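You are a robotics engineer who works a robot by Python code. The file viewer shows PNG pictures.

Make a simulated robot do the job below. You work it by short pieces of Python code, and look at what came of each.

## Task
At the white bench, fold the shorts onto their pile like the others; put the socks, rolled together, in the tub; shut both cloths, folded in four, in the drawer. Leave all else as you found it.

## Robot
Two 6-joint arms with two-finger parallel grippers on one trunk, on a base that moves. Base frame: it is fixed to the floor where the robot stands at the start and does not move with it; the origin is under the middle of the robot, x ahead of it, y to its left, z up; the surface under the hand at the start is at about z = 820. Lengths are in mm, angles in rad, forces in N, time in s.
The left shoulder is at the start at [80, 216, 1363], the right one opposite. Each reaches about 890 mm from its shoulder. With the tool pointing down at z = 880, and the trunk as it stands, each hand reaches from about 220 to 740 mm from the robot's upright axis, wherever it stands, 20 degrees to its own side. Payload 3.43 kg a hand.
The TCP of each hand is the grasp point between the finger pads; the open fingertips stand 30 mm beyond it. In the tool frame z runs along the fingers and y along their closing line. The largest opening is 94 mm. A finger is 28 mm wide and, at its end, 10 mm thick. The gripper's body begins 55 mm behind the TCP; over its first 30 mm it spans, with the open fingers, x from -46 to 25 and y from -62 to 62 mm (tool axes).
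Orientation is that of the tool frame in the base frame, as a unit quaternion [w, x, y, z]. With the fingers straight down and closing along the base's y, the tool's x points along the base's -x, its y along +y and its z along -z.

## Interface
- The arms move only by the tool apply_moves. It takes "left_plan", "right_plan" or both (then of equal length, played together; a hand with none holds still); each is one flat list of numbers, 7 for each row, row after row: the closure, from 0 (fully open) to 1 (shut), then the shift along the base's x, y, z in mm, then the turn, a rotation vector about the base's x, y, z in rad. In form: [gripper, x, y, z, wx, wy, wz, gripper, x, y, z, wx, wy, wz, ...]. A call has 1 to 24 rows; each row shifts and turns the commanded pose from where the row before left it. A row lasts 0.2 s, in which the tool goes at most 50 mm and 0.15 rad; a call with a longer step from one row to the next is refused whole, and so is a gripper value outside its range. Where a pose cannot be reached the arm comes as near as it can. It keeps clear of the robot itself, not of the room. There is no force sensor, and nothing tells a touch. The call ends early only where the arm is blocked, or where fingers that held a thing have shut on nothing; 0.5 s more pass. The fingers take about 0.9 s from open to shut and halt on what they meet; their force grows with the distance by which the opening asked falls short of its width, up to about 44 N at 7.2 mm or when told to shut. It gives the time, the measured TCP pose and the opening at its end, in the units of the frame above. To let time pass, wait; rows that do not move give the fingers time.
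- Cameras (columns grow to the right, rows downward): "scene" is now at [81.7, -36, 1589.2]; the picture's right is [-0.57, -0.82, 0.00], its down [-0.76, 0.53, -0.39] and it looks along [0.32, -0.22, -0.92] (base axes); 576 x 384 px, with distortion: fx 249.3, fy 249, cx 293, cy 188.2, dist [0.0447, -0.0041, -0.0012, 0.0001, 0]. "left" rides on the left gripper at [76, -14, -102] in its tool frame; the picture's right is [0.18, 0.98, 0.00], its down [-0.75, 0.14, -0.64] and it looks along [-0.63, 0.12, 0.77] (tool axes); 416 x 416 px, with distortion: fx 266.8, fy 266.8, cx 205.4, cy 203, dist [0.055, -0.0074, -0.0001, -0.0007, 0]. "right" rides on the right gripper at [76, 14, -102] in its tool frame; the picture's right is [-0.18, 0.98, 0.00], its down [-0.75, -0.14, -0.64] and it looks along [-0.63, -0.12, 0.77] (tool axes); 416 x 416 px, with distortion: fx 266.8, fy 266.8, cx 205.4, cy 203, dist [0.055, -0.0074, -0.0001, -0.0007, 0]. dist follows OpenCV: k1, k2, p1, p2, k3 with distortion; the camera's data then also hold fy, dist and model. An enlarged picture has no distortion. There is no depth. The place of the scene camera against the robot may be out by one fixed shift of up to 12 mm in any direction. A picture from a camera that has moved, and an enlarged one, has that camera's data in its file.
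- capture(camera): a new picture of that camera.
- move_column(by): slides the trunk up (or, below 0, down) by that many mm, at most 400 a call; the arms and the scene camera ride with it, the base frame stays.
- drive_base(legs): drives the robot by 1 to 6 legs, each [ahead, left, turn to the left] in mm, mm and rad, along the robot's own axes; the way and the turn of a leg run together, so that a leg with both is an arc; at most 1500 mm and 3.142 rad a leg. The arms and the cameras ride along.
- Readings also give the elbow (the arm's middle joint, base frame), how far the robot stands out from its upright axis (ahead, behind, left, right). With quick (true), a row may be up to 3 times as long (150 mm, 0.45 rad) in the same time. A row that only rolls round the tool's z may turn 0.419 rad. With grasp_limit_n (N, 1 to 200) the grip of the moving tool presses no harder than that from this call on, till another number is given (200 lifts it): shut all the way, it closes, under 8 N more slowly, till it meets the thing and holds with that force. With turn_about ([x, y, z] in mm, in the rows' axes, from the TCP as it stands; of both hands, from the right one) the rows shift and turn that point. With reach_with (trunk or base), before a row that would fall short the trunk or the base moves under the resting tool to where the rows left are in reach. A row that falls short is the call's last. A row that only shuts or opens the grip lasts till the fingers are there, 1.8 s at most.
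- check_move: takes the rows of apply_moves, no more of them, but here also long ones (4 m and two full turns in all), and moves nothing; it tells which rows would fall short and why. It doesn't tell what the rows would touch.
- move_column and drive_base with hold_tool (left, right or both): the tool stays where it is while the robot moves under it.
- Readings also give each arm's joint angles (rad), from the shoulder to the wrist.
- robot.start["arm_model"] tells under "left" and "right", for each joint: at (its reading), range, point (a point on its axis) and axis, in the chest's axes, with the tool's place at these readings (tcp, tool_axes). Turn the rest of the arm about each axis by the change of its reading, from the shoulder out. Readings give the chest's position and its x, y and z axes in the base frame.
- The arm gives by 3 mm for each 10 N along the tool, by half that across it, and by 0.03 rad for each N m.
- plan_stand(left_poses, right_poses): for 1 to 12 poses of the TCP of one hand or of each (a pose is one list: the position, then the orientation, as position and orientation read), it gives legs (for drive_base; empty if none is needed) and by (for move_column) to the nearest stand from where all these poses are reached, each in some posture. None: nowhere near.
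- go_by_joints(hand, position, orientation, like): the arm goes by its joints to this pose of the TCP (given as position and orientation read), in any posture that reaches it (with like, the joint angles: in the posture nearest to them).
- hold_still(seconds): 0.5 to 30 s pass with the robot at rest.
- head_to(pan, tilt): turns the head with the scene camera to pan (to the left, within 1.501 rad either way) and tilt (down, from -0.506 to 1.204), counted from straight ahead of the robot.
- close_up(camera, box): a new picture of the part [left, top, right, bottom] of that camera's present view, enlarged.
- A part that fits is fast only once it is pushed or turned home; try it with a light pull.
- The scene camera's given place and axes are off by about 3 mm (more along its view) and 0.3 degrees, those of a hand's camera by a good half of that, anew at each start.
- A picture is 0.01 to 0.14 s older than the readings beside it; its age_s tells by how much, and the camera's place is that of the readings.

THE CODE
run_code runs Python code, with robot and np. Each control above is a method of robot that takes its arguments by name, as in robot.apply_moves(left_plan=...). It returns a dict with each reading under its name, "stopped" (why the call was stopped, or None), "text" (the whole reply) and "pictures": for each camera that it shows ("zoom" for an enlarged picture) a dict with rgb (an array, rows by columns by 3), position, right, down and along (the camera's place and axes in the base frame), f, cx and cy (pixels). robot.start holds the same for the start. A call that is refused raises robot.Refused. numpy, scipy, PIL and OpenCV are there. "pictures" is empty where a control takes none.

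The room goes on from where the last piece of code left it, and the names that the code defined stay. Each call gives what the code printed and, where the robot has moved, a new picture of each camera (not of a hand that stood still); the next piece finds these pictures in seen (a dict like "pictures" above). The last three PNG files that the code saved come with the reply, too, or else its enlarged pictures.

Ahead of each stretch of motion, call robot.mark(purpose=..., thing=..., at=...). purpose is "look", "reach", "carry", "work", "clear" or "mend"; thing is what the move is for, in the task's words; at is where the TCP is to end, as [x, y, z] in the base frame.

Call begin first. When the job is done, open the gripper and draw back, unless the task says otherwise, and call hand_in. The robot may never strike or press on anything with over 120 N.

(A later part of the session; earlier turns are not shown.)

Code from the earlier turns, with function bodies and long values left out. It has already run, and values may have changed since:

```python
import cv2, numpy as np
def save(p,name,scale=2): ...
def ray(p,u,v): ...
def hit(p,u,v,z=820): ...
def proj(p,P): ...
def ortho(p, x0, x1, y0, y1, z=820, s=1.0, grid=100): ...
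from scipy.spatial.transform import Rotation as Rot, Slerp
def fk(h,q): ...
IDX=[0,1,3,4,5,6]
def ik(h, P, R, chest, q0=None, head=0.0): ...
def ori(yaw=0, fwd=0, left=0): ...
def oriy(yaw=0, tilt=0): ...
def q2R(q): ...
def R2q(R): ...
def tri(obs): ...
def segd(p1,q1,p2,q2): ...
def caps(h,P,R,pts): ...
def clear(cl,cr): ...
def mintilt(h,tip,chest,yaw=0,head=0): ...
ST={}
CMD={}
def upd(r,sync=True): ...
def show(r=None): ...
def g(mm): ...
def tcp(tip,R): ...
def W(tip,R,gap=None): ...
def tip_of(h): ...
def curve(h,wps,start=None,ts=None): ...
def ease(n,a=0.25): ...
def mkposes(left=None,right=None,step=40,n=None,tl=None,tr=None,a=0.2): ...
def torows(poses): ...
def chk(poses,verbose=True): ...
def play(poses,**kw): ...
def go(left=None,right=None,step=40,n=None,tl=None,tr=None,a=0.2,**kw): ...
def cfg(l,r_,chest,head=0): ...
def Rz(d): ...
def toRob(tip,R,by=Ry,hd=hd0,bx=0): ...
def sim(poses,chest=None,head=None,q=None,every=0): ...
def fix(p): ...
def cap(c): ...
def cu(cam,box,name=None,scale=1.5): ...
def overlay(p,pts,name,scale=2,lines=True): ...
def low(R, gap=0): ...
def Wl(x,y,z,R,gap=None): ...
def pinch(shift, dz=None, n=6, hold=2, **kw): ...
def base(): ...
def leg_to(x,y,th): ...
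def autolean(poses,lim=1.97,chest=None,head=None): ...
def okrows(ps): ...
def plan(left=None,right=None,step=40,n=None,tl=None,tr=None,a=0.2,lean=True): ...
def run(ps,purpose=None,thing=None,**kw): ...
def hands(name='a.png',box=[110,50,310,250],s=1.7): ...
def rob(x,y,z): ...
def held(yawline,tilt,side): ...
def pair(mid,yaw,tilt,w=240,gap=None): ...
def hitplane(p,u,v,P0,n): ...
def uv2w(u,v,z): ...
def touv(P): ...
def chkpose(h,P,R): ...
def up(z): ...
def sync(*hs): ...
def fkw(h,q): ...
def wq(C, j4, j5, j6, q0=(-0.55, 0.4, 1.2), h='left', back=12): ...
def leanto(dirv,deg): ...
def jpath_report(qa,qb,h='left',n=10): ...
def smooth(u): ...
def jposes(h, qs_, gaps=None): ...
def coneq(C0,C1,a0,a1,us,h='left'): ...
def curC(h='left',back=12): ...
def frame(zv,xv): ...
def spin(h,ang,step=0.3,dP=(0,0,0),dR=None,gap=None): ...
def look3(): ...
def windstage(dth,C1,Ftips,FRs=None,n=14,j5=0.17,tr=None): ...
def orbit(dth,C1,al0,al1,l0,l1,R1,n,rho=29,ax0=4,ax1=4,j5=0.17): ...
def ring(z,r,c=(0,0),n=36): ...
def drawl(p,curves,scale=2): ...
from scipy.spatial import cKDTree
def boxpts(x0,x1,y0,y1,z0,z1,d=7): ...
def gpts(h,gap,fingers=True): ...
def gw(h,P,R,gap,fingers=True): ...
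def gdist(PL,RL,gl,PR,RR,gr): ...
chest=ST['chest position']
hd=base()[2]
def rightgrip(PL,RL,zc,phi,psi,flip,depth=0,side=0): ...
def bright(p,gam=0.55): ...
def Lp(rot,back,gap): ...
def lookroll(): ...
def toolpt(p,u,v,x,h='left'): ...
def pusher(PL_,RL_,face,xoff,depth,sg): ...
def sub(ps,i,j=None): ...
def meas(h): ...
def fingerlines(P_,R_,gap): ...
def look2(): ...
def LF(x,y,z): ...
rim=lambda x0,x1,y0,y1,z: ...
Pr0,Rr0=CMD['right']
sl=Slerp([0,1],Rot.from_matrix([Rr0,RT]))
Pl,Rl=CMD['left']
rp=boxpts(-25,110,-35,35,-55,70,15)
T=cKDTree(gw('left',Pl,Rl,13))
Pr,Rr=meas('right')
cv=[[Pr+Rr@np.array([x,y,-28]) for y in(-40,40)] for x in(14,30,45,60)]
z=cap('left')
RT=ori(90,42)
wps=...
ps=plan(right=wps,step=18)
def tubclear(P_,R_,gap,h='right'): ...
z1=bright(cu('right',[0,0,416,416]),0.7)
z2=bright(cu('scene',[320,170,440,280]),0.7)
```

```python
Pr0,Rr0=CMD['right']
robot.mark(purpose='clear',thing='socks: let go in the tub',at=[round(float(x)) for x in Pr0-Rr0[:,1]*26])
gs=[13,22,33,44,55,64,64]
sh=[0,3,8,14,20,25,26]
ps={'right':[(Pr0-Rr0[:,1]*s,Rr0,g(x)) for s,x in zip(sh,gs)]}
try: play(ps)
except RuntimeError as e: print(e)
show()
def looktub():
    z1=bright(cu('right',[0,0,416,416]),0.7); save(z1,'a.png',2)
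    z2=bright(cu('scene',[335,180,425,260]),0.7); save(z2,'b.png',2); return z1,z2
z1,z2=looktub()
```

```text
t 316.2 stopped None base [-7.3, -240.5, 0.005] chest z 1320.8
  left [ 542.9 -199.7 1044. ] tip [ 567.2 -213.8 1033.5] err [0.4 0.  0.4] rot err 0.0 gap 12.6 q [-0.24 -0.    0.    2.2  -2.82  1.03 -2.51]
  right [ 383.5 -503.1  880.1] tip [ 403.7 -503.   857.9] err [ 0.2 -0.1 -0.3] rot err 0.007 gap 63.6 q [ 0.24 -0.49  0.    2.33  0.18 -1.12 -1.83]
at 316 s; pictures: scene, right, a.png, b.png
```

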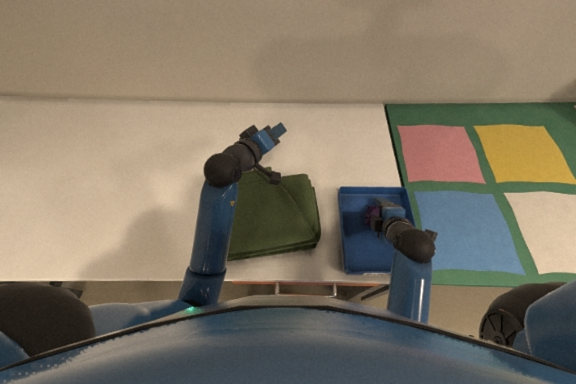

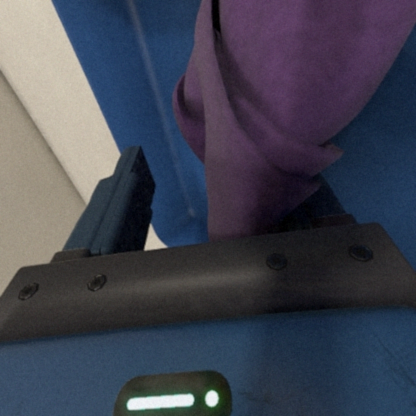

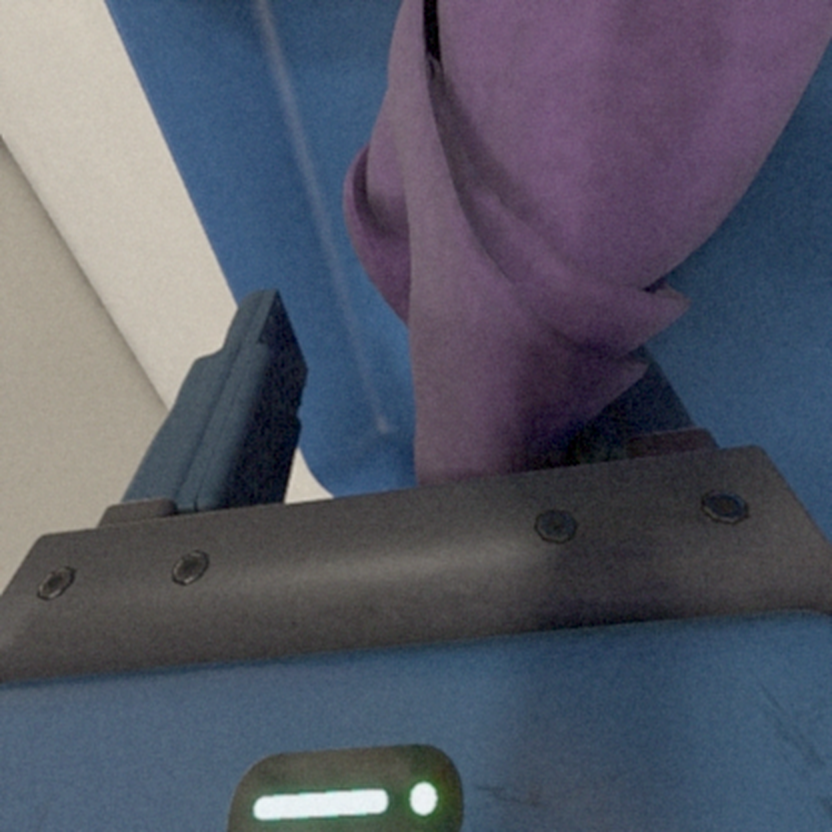

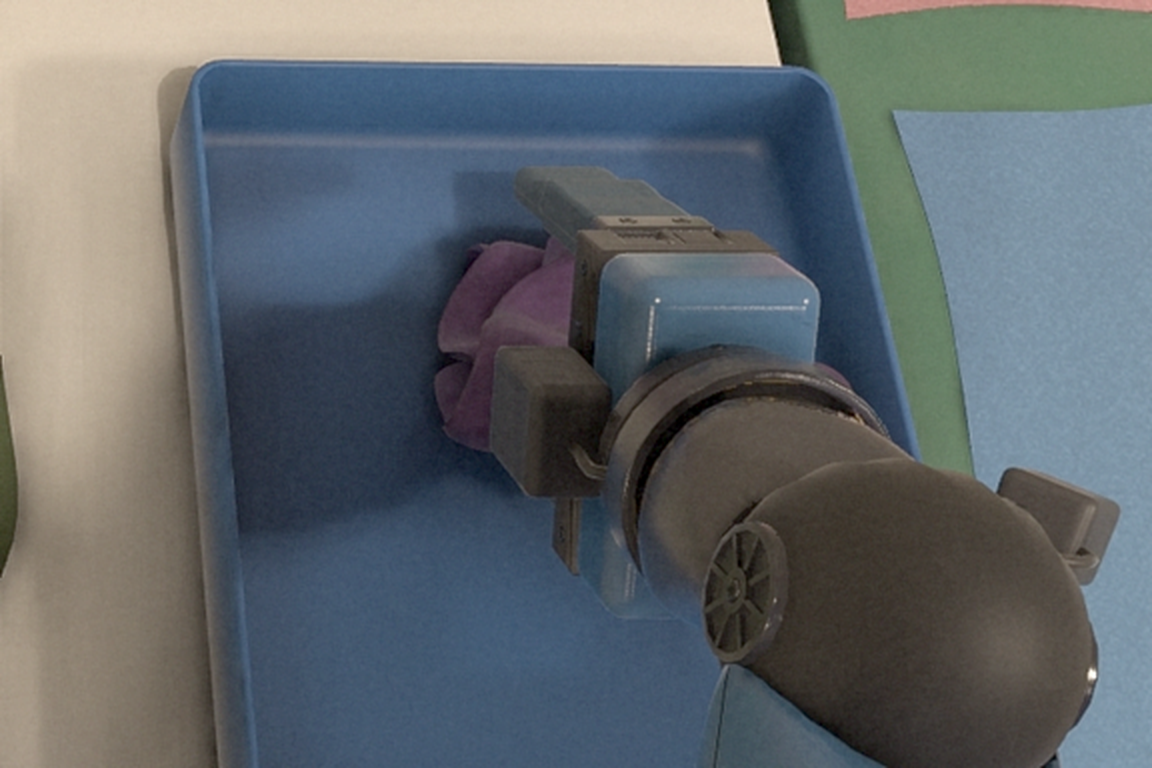

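```python
Pr0,Rr0=CMD['right']
wps=[(Pr0+np.array([-6,0,14]),Rr0,88),(Pr0+np.array([-24,0,36]),ori(90,36),94),(Pr0+np.array([-20,-8,70]),ori(90,28),94),(np.array([385,-545,985]),ori(90,22),94)]
ps=plan(right=wps,step=20)
print([tubclear(p_[0],p_[1],94*(1-p_[2])) for p_ in ps['right']])
print([(p_[0]+p_[1]@[0,47*(1-p_[2]),30]).round().tolist() for p_ in ps['right']])
sim(ps,every=2); chk(ps)
```

```text
right final pose leaned by 4.5
[(63, 832), (74, 838), (74, 851), (74, 864), (71, 880), 999, 999, 999, 999, 999]
[[375.0, -503.0, 839.0], [363.0, -503.0, 845.0], [346.0, -503.0, 857.0], [338.0, -503.0, 869.0], [337.0, -506.0, 885.0], [336.0, -510.0, 900.0], [338.0, -518.0, 914.0], [345.0, -530.0, 925.0], [352.0, -541.0, 933.0], [354.0, -545.0, 936.0]]
0 [0.0, 0.0] 241 [-0.24 -0.    2.2  -2.82  1.03 -2.51] [ 0.24 -0.49  2.35  0.17 -1.14 -1.82]
2 [0.0, 0.0] 237 [-0.24 -0.    2.2  -2.82  1.03 -2.51] [ 0.25 -0.49  2.45  0.15 -1.31 -1.8 ]
4 [0.0, 0.0] 235 [-0.24 -0.    2.2  -2.82  1.03 -2.51] [ 0.24 -0.39  2.52  0.12 -1.6  -1.77]
6 [0.0, 0.0] 243 [-0.24 -0.    2.2  -2.82  1.03 -2.51] [ 0.27 -0.25  2.55  0.12 -1.85 -1.78]
8 [0.0, 0.0] 263 [-0.24 -0.    2.2  -2.82  1.03 -2.51] [ 0.33 -0.15  2.54  0.13 -1.94 -1.83]
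9 [0.0, 0.0] 267 [-0.24 -0.    2.2  -2.82  1.03 -2.51] [ 0.34 -0.12  2.53  0.13 -1.96 -1.83]
rows 10 worst ik err 0 min clearance 235 lowest elbow 957
check: 10 rows; every row is in reach
at 316 s; pictures: scene
```

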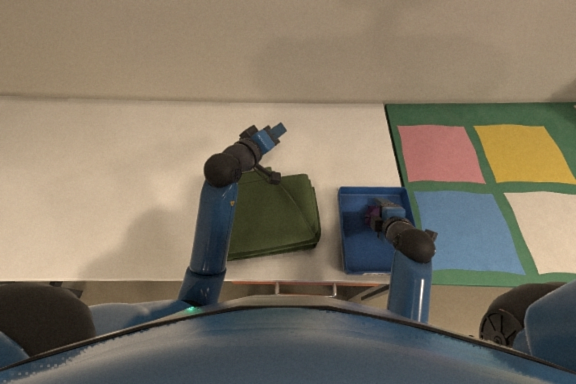

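```python
wps=[(Pr0+np.array([-10,0,12]),Rr0,88),(np.array([345,-503,899]),ori(90,35),94),(np.array([350,-512,930]),ori(90,27),94),(np.array([392,-555,985]),ori(90,26),94)]
ps=plan(right=wps,step=20)
print([tubclear(p_[0],p_[1],94*(1-p_[2])) for p_ in ps['right']])
print([(p_[0]+p_[1]@[0,47*(1-p_[2]),30]).round().tolist() for p_ in ps['right']])
sim(ps,every=1)
try: run(ps,'clear','socks: draw back from the tub')
except RuntimeError as e: print(e)
z1,z2=looktub()
```

```text
right final pose leaned by 1.5
[(43, 832), (74, 834), (60, 838), (51, 841), (62, 852), (68, 869), (62, 884), 999, 999, 999, 999, 999]
[[375.0, -503.0, 839.0], [361.0, -503.0, 841.0], [340.0, -503.0, 844.0], [324.0, -503.0, 847.0], [323.0, -505.0, 857.0], [322.0, -509.0, 874.0], [323.0, -515.0, 889.0], [329.0, -523.0, 901.0], [338.0, -533.0, 914.0], [351.0, -544.0, 927.0], [360.0, -552.0, 934.0], [363.0, -555.0, 936.0]]
0 [0.0, 0.0] 241 [-0.24 -0.    2.2  -2.82  1.03 -2.51] [ 0.24 -0.5   2.35  0.17 -1.14 -1.82]
1 [0.0, 0.0] 240 [-0.24 -0.    2.2  -2.82  1.03 -2.51] [ 0.25 -0.51  2.38  0.18 -1.16 -1.82]
2 [0.0, 0.0] 241 [-0.24 -0.    2.2  -2.82  1.03 -2.51] [ 0.26 -0.53  2.43  0.17 -1.24 -1.83]
3 [0.0, 0.0] 242 [-0.24 -0.    2.2  -2.82  1.03 -2.51] [ 0.26 -0.53  2.46  0.15 -1.33 -1.82]
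4 [0.0, 0.0] 241 [-0.24 -0.    2.2  -2.82  1.03 -2.51] [ 0.25 -0.48  2.48  0.13 -1.46 -1.8 ]
5 [0.0, 0.0] 241 [-0.24 -0.    2.2  -2.82  1.03 -2.51] [ 0.26 -0.4   2.51  0.12 -1.62 -1.79]
6 [0.0, 0.0] 245 [-0.24 -0.    2.2  -2.82  1.03 -2.51] [ 0.28 -0.35  2.53  0.12 -1.73 -1.8 ]
7 [0.0, 0.0] 250 [-0.24 -0.    2.2  -2.82  1.03 -2.51] [ 0.31 -0.29  2.54  0.14 -1.79 -1.81]
8 [0.0, 0.0] 258 [-0.24 -0.    2.2  -2.82  1.03 -2.51] [ 0.34 -0.23  2.53  0.15 -1.86 -1.83]
9 [0.0, 0.0] 269 [-0.24 -0.    2.2  -2.82  1.03 -2.51] [ 0.36 -0.15  2.52  0.17 -1.93 -1.84]
10 [0.0, 0.0] 276 [-0.24 -0.    2.2  -2.82  1.03 -2.51] [ 0.38 -0.12  2.51  0.17 -1.93 -1.85]
11 [0.0, 0.0] 278 [-0.24 -0.    2.2  -2.82  1.03 -2.51] [ 0.39 -0.1   2.5   0.18 -1.95 -1.85]
rows 12 worst ik err 0 min clearance 240 lowest elbow 957
rows 12 worst ik err 0 min clearance 240 lowest elbow 957
check: 12 rows; every row is in reach
t 319.1 stopped None base [-7.3, -240.5, 0.005] chest z 1320.9
  left [ 542.8 -199.7 1044.1] tip [ 567.1 -213.8 1033.6] err [0.3 0.  0.5] rot err 0.0 gap 12.6 q [-0.24 -0.    0.    2.2  -2.82  1.03 -2.51]
  right [ 390.9 -555.2  985. ] tip [ 404.7 -555.4  958.4] err [-0.4 -0.5  0.3] rot err 0.004 gap 94.1 q [ 0.39 -0.1   0.    2.5   0.18 -1.95 -1.86]
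at 319 s; pictures: scene, right, a.png, b.png
```

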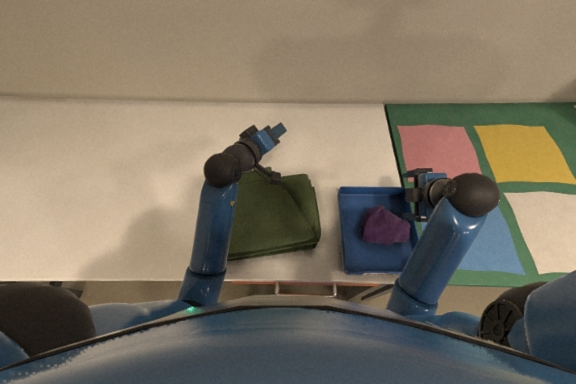

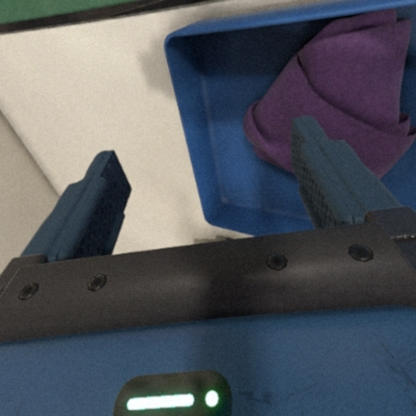

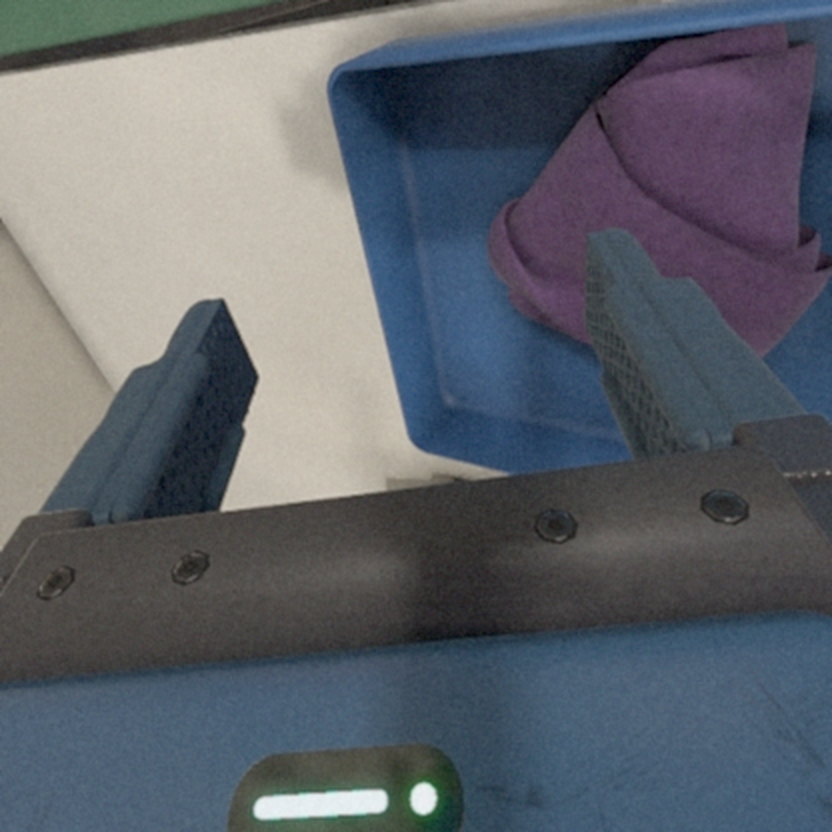

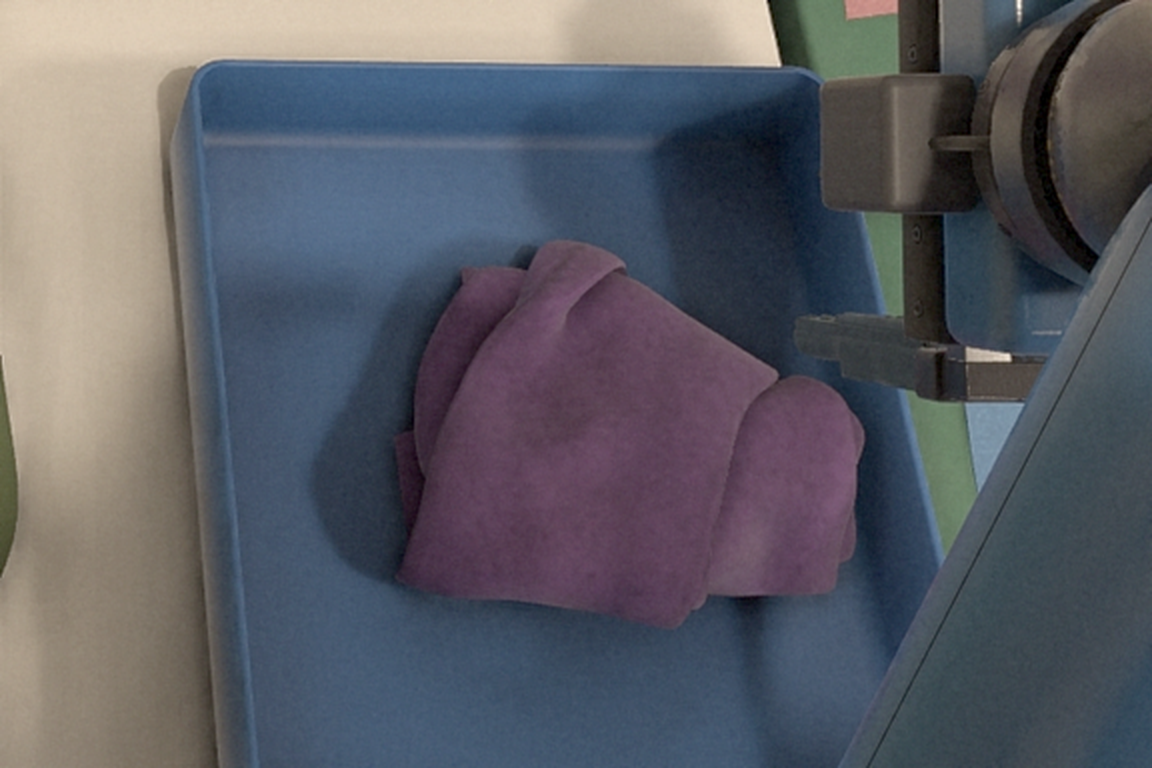

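```python
pairs=dict(outer_near_edge=((778,374),(598,108)),heel_top=((622,266),(505,215)),core_corner=((836,590),(812,45)),core_corner2=((853,558),(785,25)),outer_corner=((680,628),(830,265)))
for k,(s_,r_) in pairs.items(): print(k,tri([(z2,s_[0]/2,s_[1]/2),(z1,r_[0]/2,r_[1]/2)]))
o=ortho(z2,260,480,-610,-400,z=850,s=4,grid=20); save(o,'a.png',1)
```

```text
outer_near_edge (array([ 379.772472  , -576.99404742,  848.55730779]), [0.6122103370066831, 0.6122103370065863])
heel_top (array([ 418.69249545, -535.88544962,  845.27452398]), [0.7428757870461163, 0.7428757870462306])
core_corner (array([ 317.13347074, -587.26724236,  830.7500253 ]), [2.268332076547593, 2.2683320765475385])
core_corner2 (array([ 326.09595323, -593.76452559,  833.38680354]), [1.8105926116844921, 1.8105926116845443])
outer_corner (array([ 297.42331737, -526.50052756,  857.201939  ]), [2.8762021247096374, 2.876202124709656])
at 319 s; pictures: a.png
```

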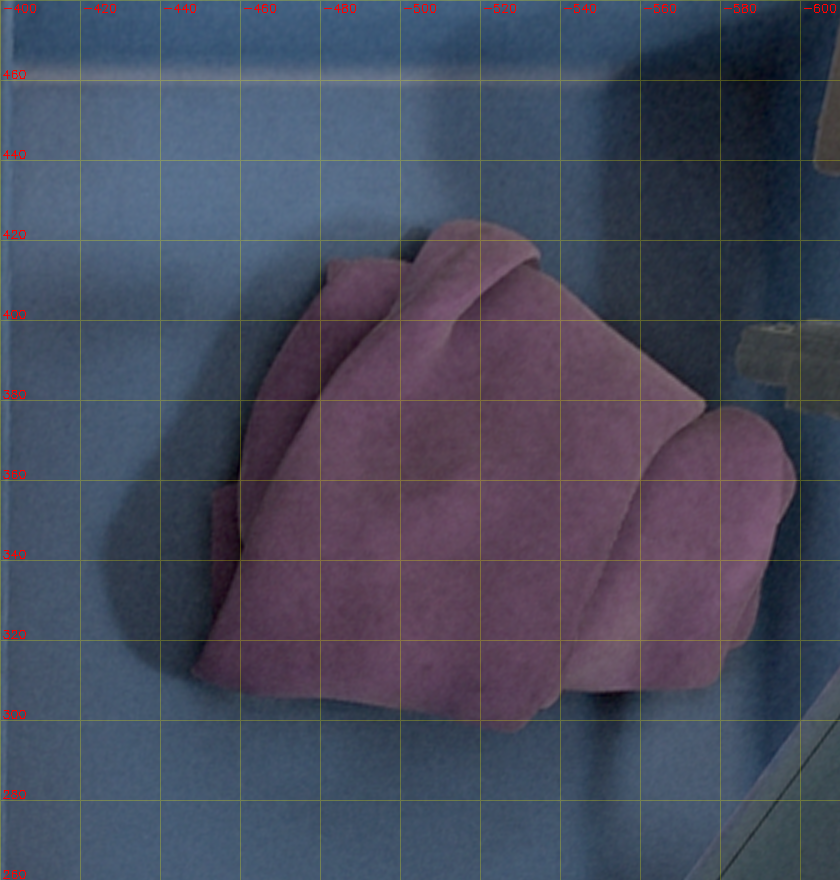

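```python
sync('right')
for lean in(0,6,10,14):
    R_=ori(90,lean); q,e,pts=ik('right',tcp([338,-430,829],R_),R_,chest,ST['right_joint angles'],hd); print(lean,round(e,1),q[IDX].round(2))
RN=ori(90,8)
wps=[W([372,-470,925],ori(90,22),50),W([345,-432,885],ori(90,14),30),W([338,-429,845],RN,30),W([338,-432,830],RN,30)]
ps=plan(right=wps,step=30)
print([tubclear(p_[0],p_[1],94*(1-p_[2])) for p_ in ps['right']])
print([(p_[0]+p_[1]@[0,0,30]).round().tolist() for p_ in ps['right']])
sim(ps,every=2); chk(ps)
```

```text
0 2.5 [-0.12 -0.21  2.22  0.   -2.01 -1.45]
6 0.0 [-0.13 -0.27  2.28 -0.01 -1.9  -1.44]
10 0.0 [-0.14 -0.32  2.31 -0.03 -1.82 -1.44]
14 0.0 [-0.15 -0.37  2.33 -0.04 -1.72 -1.43]
[999, 999, 999, 999, 999, (21, 883), (18, 858), (18, 835), (20, 827)]
[[402.0, -547.0, 957.0], [395.0, -523.0, 951.0], [385.0, -497.0, 940.0], [374.0, -474.0, 927.0], [360.0, -451.0, 911.0], [347.0, -433.0, 890.0], [340.0, -430.0, 863.0], [338.0, -430.0, 838.0], [338.0, -432.0, 830.0]]
0 [0.0, 0.0] 271 [-0.24 -0.    2.2  -2.82  1.03 -2.51] [ 0.36 -0.11  2.51  0.17 -1.95 -1.84]
2 [0.0, 0.0] 221 [-0.24 -0.    2.2  -2.82  1.03 -2.51] [ 0.16 -0.19  2.54  0.06 -1.93 -1.69]
4 [0.0, 0.0] 179 [-0.24 -0.    2.2  -2.82  1.03 -2.51] [-0.05 -0.26  2.52 -0.02 -1.93 -1.52]
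6 [0.0, 0.0] 171 [-0.24 -0.    2.2  -2.82  1.03 -2.51] [-0.14 -0.28  2.39 -0.03 -1.93 -1.44]
8 [0.0, 0.0] 178 [-0.24 -0.    2.2  -2.82  1.03 -2.51] [-0.13 -0.29  2.3  -0.02 -1.86 -1.45]
rows 9 worst ik err 0 min clearance 167 lowest elbow 957
check: 9 rows; every row is in reach
at 319 s; pictures: scene
```

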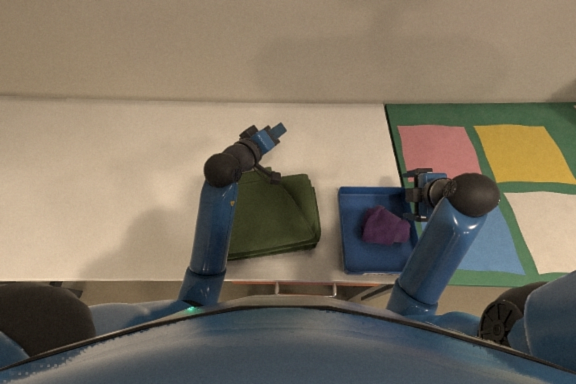

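```python
wps=[W([372,-468,925],ori(90,22),50),W([345,-429,885],ori(90,14),30),W([338,-426,848],RN,30),W([338,-434,831],RN,30)]
ps=plan(right=wps,step=30)
P1=ps['right'][-1][0]
ps['right']+=[(P1+np.array([0,-d,-1.]),RN,g(30)) for d in(10,19,27,34)]
print([tubclear(p_[0],p_[1],94*(1-p_[2])) for p_ in ps['right']])
try: run(ps,'work','socks: push the outer turn home over the core')
except RuntimeError as e: print(e)
z1,z2=looktub()
```

```text
[999, 999, 999, 999, 999, 999, (17, 877), (14, 852), (18, 834), (22, 828), (32, 827), (41, 827), (49, 827), (56, 827)]
rows 14 worst ik err 0 min clearance 165 lowest elbow 957
check: 14 rows; every row is in reach
t 322.3 stopped None base [-7.3, -240.5, 0.005] chest z 1320.9
  left [ 542.9 -199.7 1044. ] tip [ 567.2 -213.8 1033.5] err [0.4 0.  0.4] rot err 0.0 gap 12.6 q [-0.24 -0.    0.    2.2  -2.82  1.03 -2.51]
  right [ 334.5 -467.8  859.6] tip [ 338.7 -467.9  829.9] err [ 0.7  0.2 -0.1] rot err 0.005 gap 30.2 q [ 0.02 -0.3   0.    2.3  -0.   -1.86 -1.59]
at 322 s; pictures: scene, right, a.png, b.png
```

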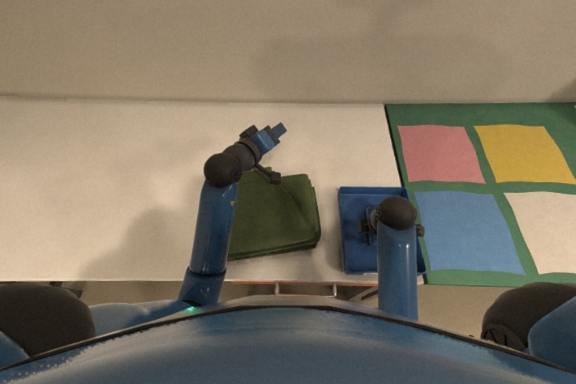

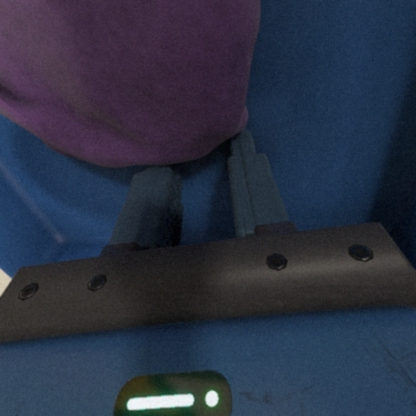

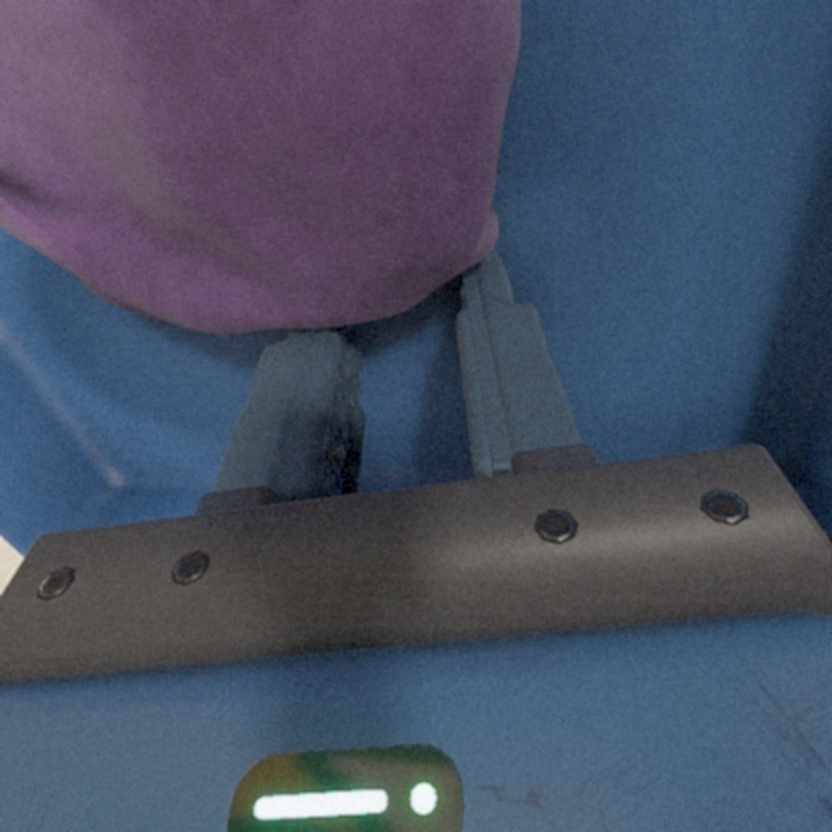

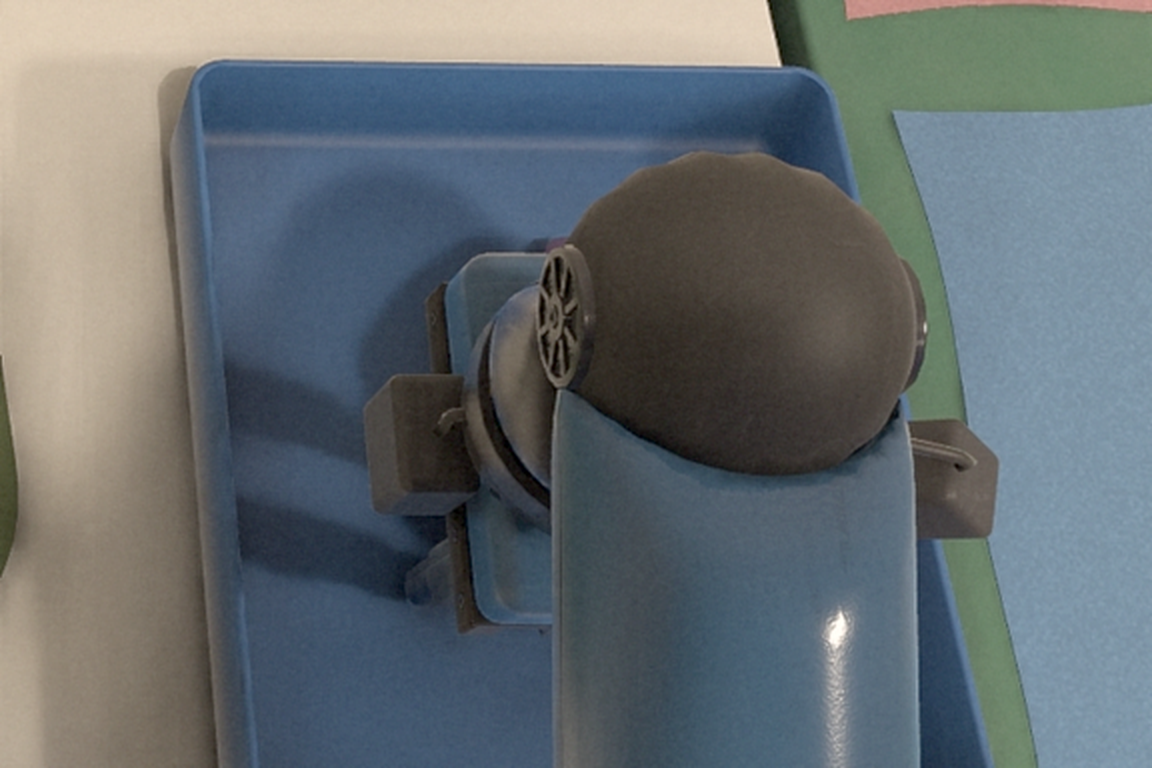

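```python
P1,R1=CMD['right']
ps={'right':[(P1+np.array([0,-d,0]),R1,g(30)) for d in(5,8)]}
sv=dict(CMD); CMD['right']=ps['right'][-1][:2]
p2=plan(right=[W([339,-458,838],RN,30),W([345,-445,890],ori(70,14),40),W([420,-385,965],ori(20,30),45)],step=38)
CMD.update(sv)
ps['right']+=p2['right']
print([tubclear(p_[0],p_[1],94*(1-p_[2])) for p_ in ps['right']])
Pl,Rl=CMD['left']; print([round(gdist(Pl,Rl,13,p_[0],p_[1],40)) for p_ in ps['right']])
sim(ps,every=3); chk(ps)
```

```text
[(61, 827), (64, 827), (57, 829), (45, 836), (37, 849), (32, 864), (26, 878), 999, 999, 999, 999, 999, 999, 999, 999, 999, 999]
[199, 202, 196, 184, 177, 174, 172, 169, 162, 152, 143, 134, 126, 109, 94, 86, 83]
0 [0.0, 0.0] 216 [-0.24 -0.    2.2  -2.82  1.03 -2.51] [ 0.05 -0.3   2.3   0.01 -1.86 -1.61]
3 [0.0, 0.0] 200 [-0.24 -0.    2.2  -2.82  1.03 -2.51] [-0.02 -0.29  2.32 -0.   -1.89 -1.54]
6 [0.0, 0.0] 191 [-0.24 -0.    2.2  -2.82  1.03 -2.51] [-0.07 -0.28  2.46 -0.02 -1.95 -1.19]
9 [0.0, 0.0] 166 [-0.24 -0.    2.2  -2.82  1.03 -2.51] [-0.12 -0.25  2.54 -0.02 -1.96 -0.82]
12 [0.0, 0.0] 122 [-0.24 -0.    2.2  -2.82  1.03 -2.51] [-0.22 -0.17  2.55 -0.07 -1.94 -0.44]
15 [0.0, 0.0] 84 [-0.24 -0.    2.2  -2.82  1.03 -2.51] [-0.31 -0.1   2.51 -0.16 -1.91 -0.14]
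16 [0.0, 0.0] 81 [-0.24 -0.    2.2  -2.82  1.03 -2.51] [-0.32 -0.09  2.5  -0.17 -1.91 -0.12]
rows 17 worst ik err 0 min clearance 81 lowest elbow 957
check: 17 rows; every row is in reach
at 322 s; pictures: scene
```

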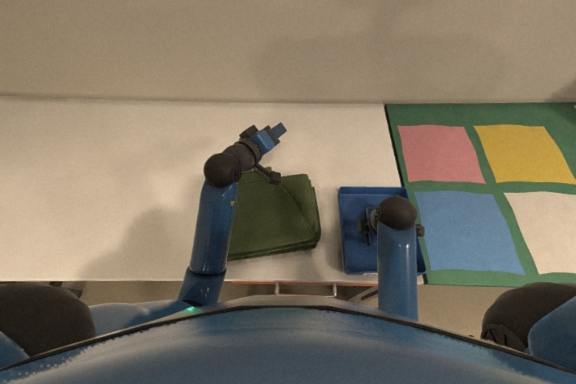

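```python
ps={'right':[(P1+np.array([0,-d,0]),R1,g(30)) for d in(5,8)]}
sv=dict(CMD); CMD['right']=ps['right'][-1][:2]
p2=plan(right=[W([339,-460,838],RN,30),W([345,-460,890],ori(90,16),40),W([385,-500,938],ori(90,28),45),W([430,-560,955],ori(90,38),45)],step=34)
CMD.update(sv)
ps['right']+=p2['right']
print([tubclear(p_[0],p_[1],94*(1-p_[2])) for p_ in ps['right']])
robot.mark(purpose='clear',thing='socks: draw back from the tub',at=[round(float(x)) for x in ps['right'][-1][0]])
try: run(ps)
except RuntimeError as e: print(e)
z1,z2=looktub()
o=ortho(z2,260,480,-610,-400,z=850,s=4,grid=20); save(o,'c.png',1)
```

```text
[(61, 827), (64, 827), (54, 830), (48, 846), (48, 877), 999, 999, 999, 999, 999, 999]
rows 11 worst ik err 0 min clearance 195 lowest elbow 958
check: 11 rows; every row is in reach
t 325.1 stopped None base [-7.3, -240.5, 0.005] chest z 1320.9
  left [ 542.7 -199.5 1044.1] tip [ 567.  -213.6 1033.6] err [0.2 0.2 0.5] rot err 0.0 gap 12.6 q [-0.24 -0.    0.    2.2  -2.82  1.03 -2.51]
  right [ 412.2 -560.   978.8] tip [ 430.8 -560.   955.3] err [0.7 0.  0.2] rot err 0.005 gap 44.1 q [ 0.44 -0.18  0.    2.48  0.26 -1.67 -1.89]
at 325 s; pictures: scene, right, a.png, b.png, c.png
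```

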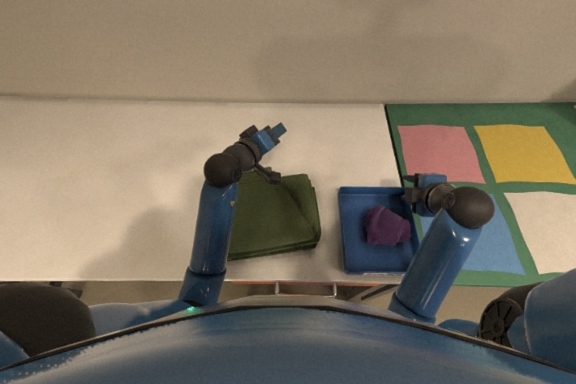

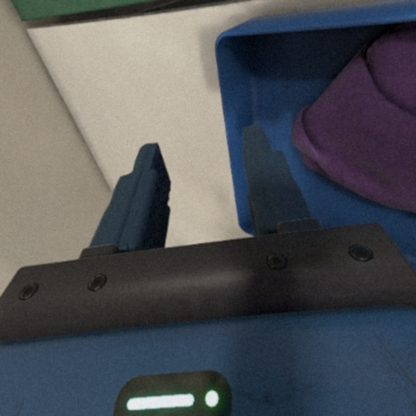

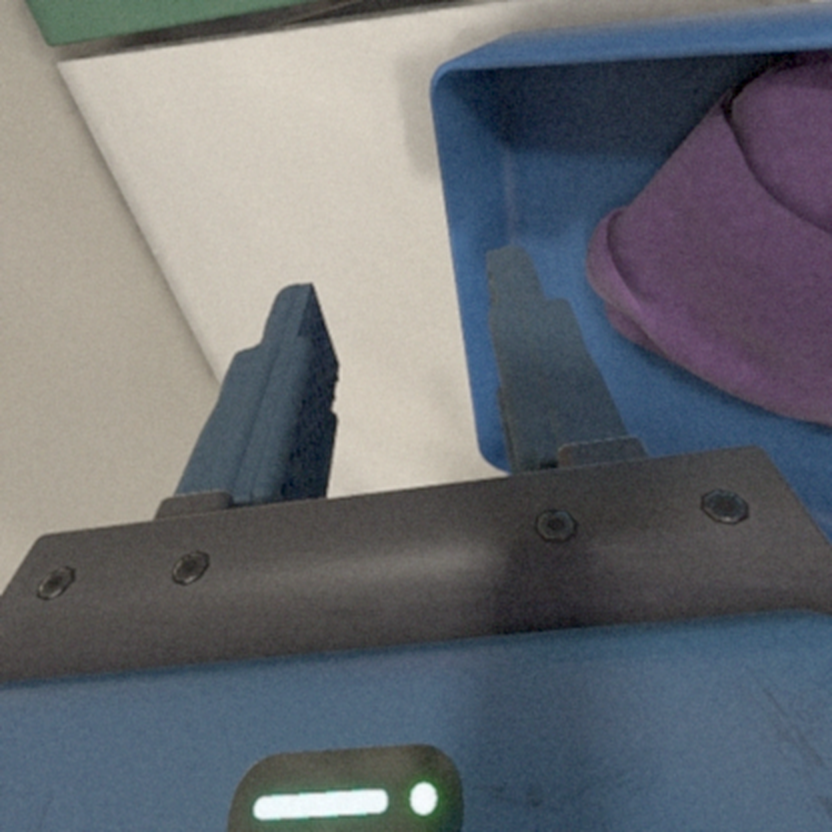

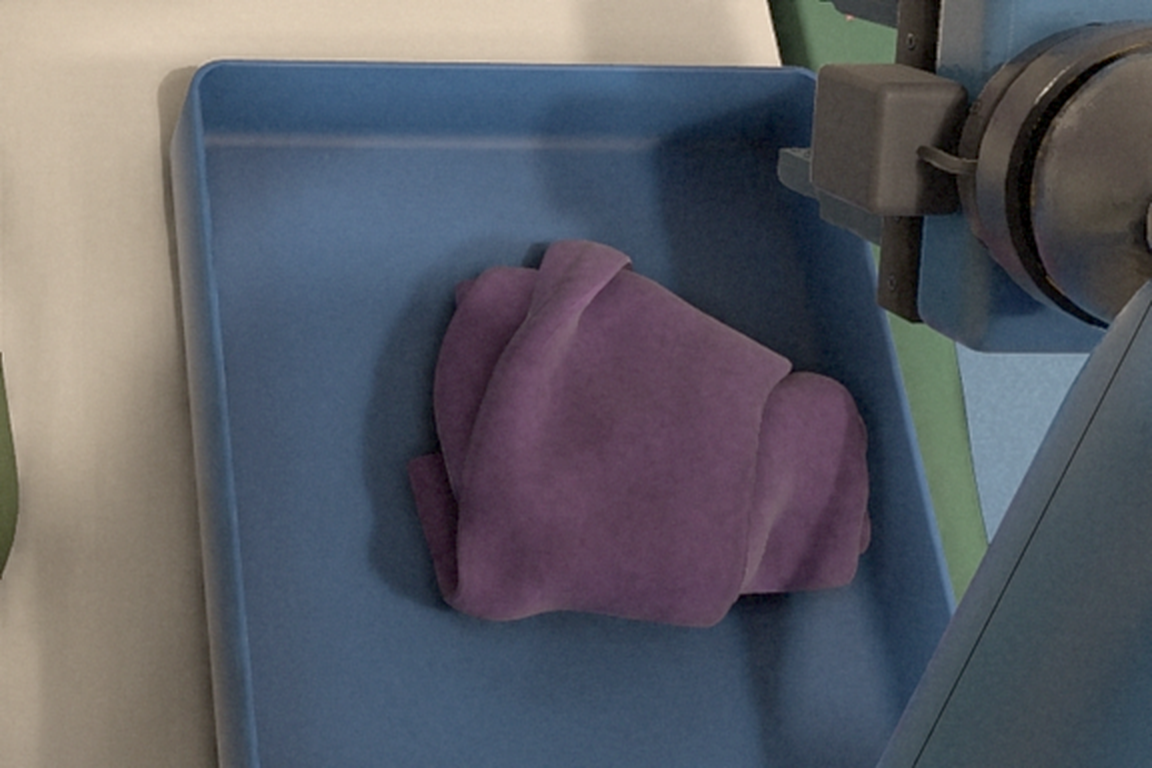

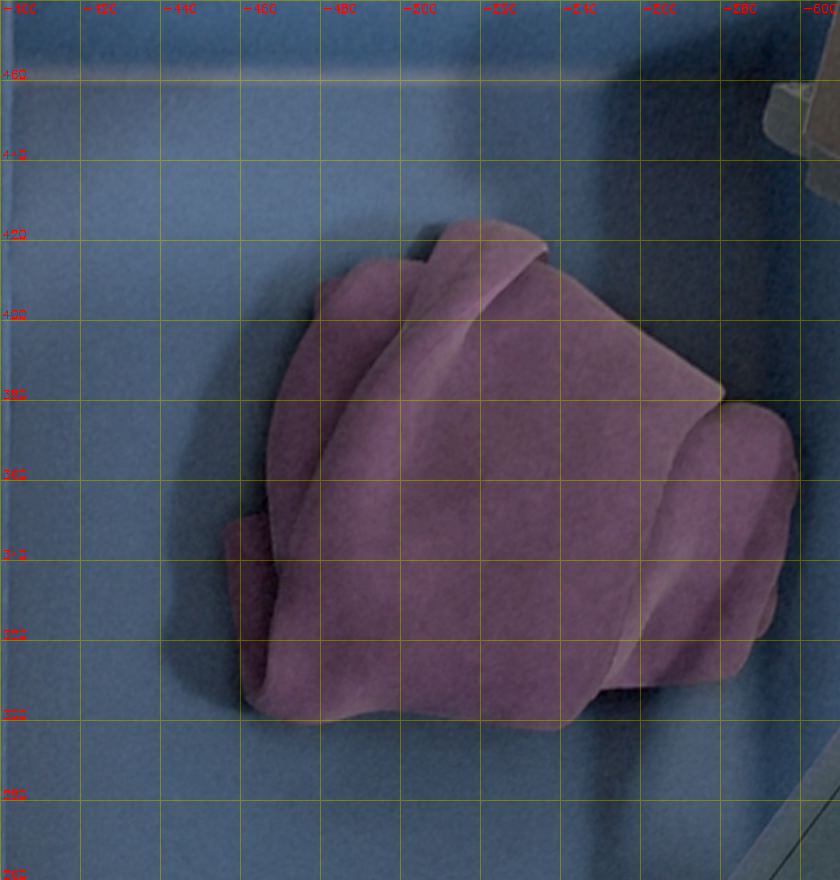

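```python
robot.mark(purpose='reach',thing='drawer handle',at=[180,-295,700])
r=robot.drive_base(legs=[leg_to(-310,-95,0.0)]); upd(r); show(r)
p=cap('scene'); save(p,'a.png',2)
z=cu('scene',[260,170,460,300],'b.png',2)
```

```text
t 327.6 stopped None base [-310.9, -99.5, -0.0] chest z 1320.9
  left [ 244.  -57. 1043.] tip [ 268.2  -71.2 1032.4] err [0. 0. 0.] rot err 0.0 gap 12.6 q [-0.24 -0.    0.    2.2  -2.82  1.03 -2.51]
  right [ 110.9 -416.5  977.3] tip [ 129.4 -416.6  953.7] err [0. 0. 0.] rot err 0.0 gap 44.1 q [ 0.44 -0.18  0.    2.48  0.26 -1.67 -1.89]
at 328 s; pictures: scene, right, left, a.png, b.png
```

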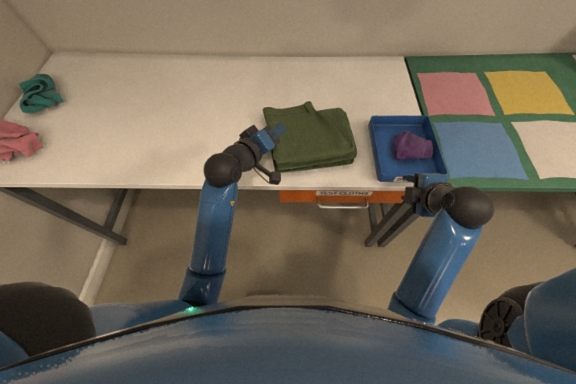

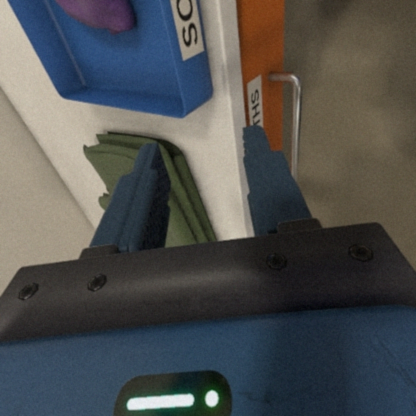

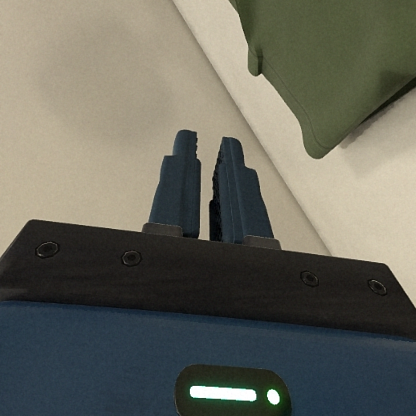

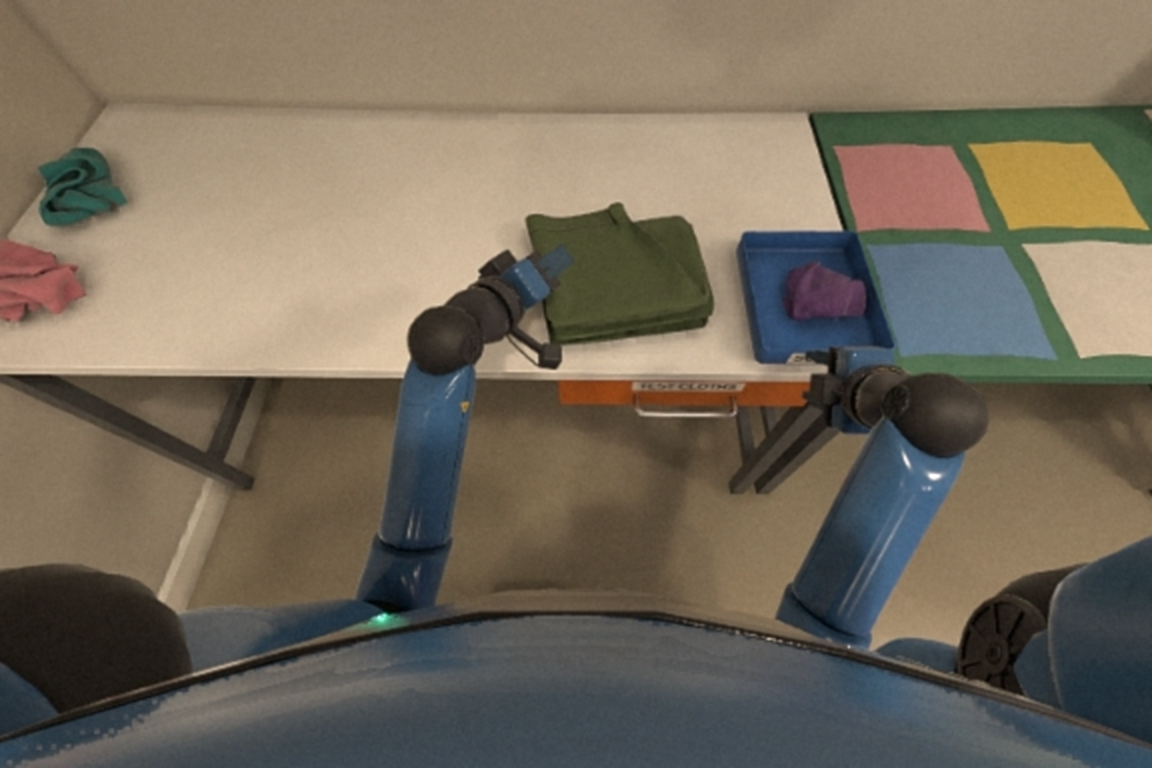

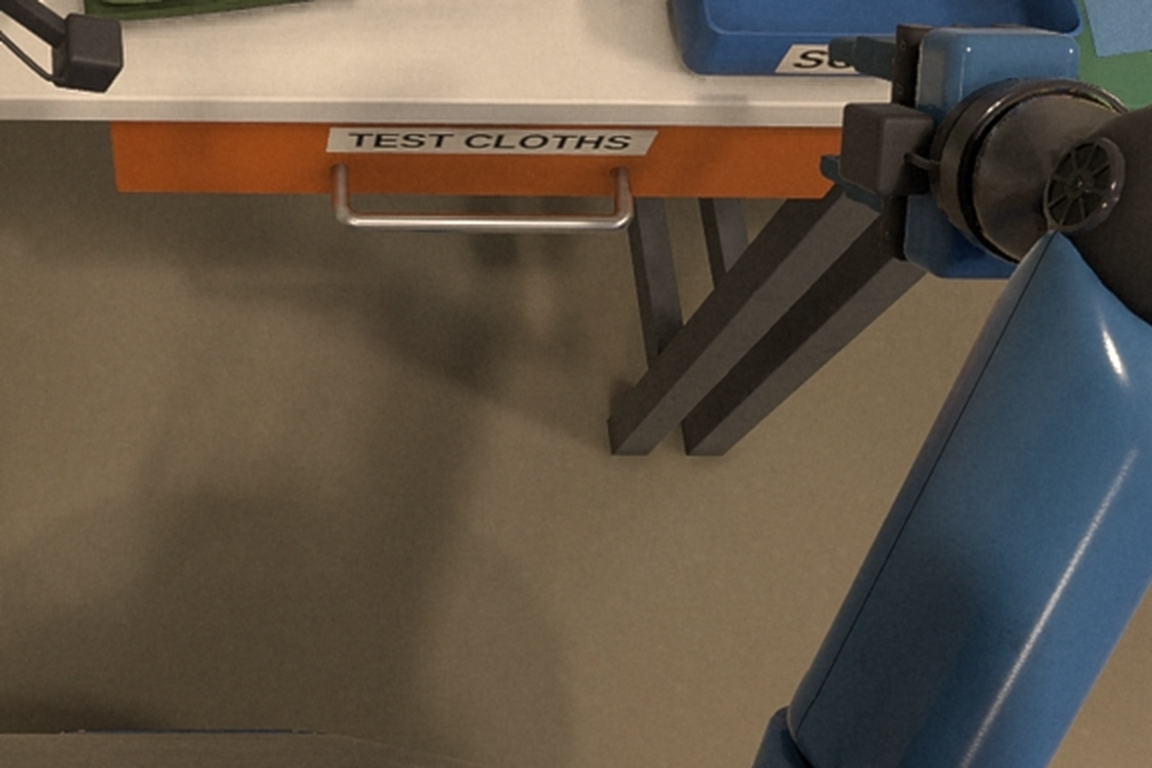

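```python
zs=cu('scene',[310,185,380,220],'a.png',2)
zr=cu('right',[220,40,340,200],'b.png',2)
print(zs['rgb'].shape,zr['rgb'].shape)
```

```text
(384, 576, 3) (416, 416, 3)
at 328 s; pictures: a.png, b.png
```

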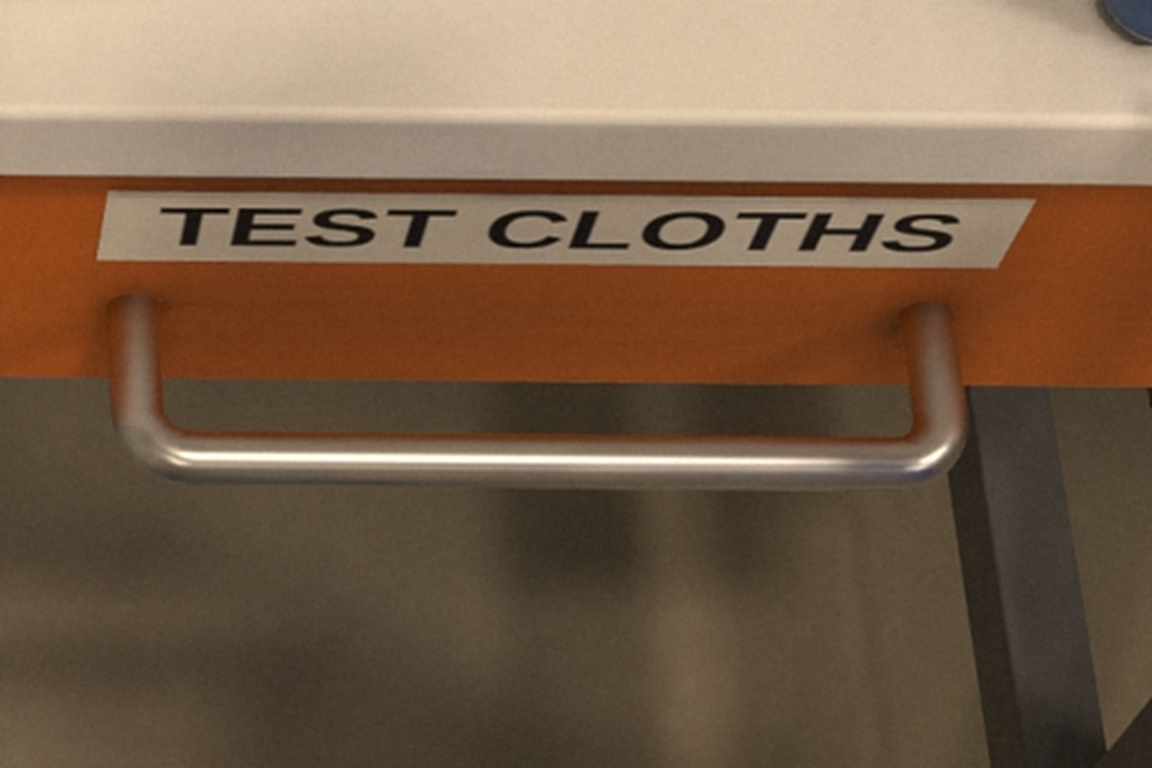

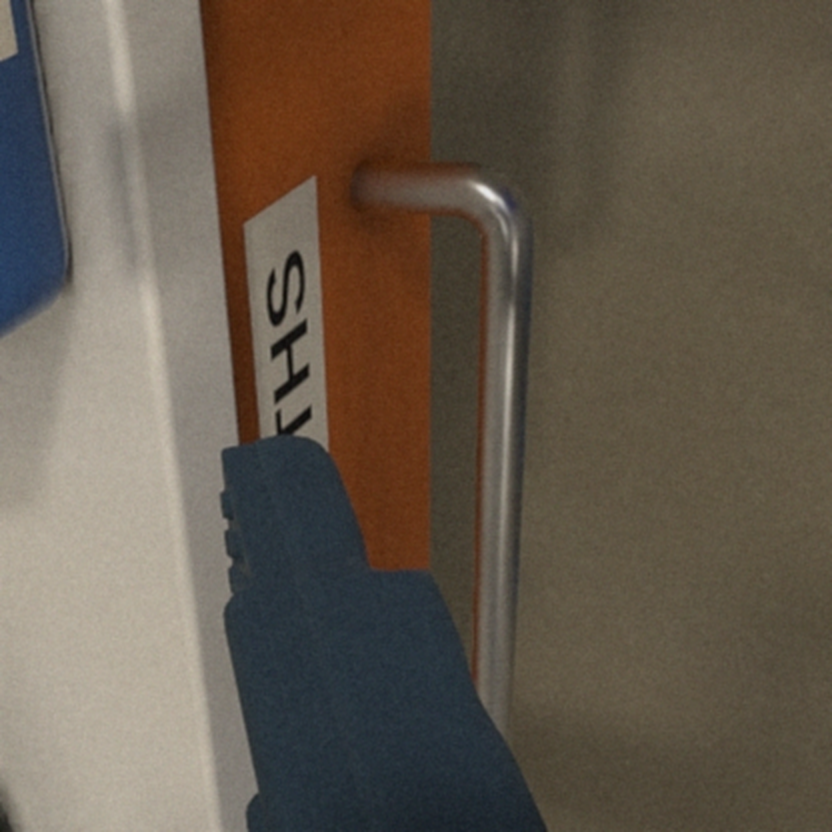

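```python
pairs=dict(label_tr=((1035,199),(244,222)),label_br=((997,267),(316,176)),root=((926,315),(362,188)),corner=((943,464),(509,188)))
T={}
for k,(s_,r_) in pairs.items(): T[k]=tri([(zs,s_[0]/2,s_[1]/2),(zr,r_[0]/2,r_[1]/2)]); print(k,T[k])
zc=T['corner'][0][2]; xf=T['root'][0][0]
print('left corner',hit(zs,137/2,457/2,zc),'dia',np.linalg.norm(hit(zs,275,435/2,zc)-hit(zs,275,488/2,zc)))
zb=cu('scene',[260,170,460,300])
for nm,(u_,v_) in dict(bl=(117,191),tl=(111,123),br=(826,197)).items(): print(nm,hitplane(zb,u_/2,v_/2,np.array([xf,0,0]),np.array([1.,0,0])).round())
print('bench edge',hit(zb,150,101/2,820))
```

```text
label_tr (array([ 214.17020904, -391.78180313,  772.92211358]), [0.531281197172406, 0.531281197172489])
label_br (array([ 213.51296778, -391.58953402,  742.65501706]), [0.35934018887030755, 0.3593401888703487])
root (array([ 213.63184064, -381.58288344,  720.23919552]), [0.7891897957324303, 0.7891897957325057])
corner (array([ 178.03864032, -380.99858648,  716.87670551]), [0.7174432322159883, 0.7174432322159954])
left corner [ 178.98477393 -201.91658618  716.87670551] dia 13.057408734212432
bl [214. -59. 691.]
tl [214. -60. 782.]
br [ 214. -528.  682.]
bench edge [ 207.04863894 -170.91507793  820.        ]
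at 328 s; pictures: 518_zoom.png
```

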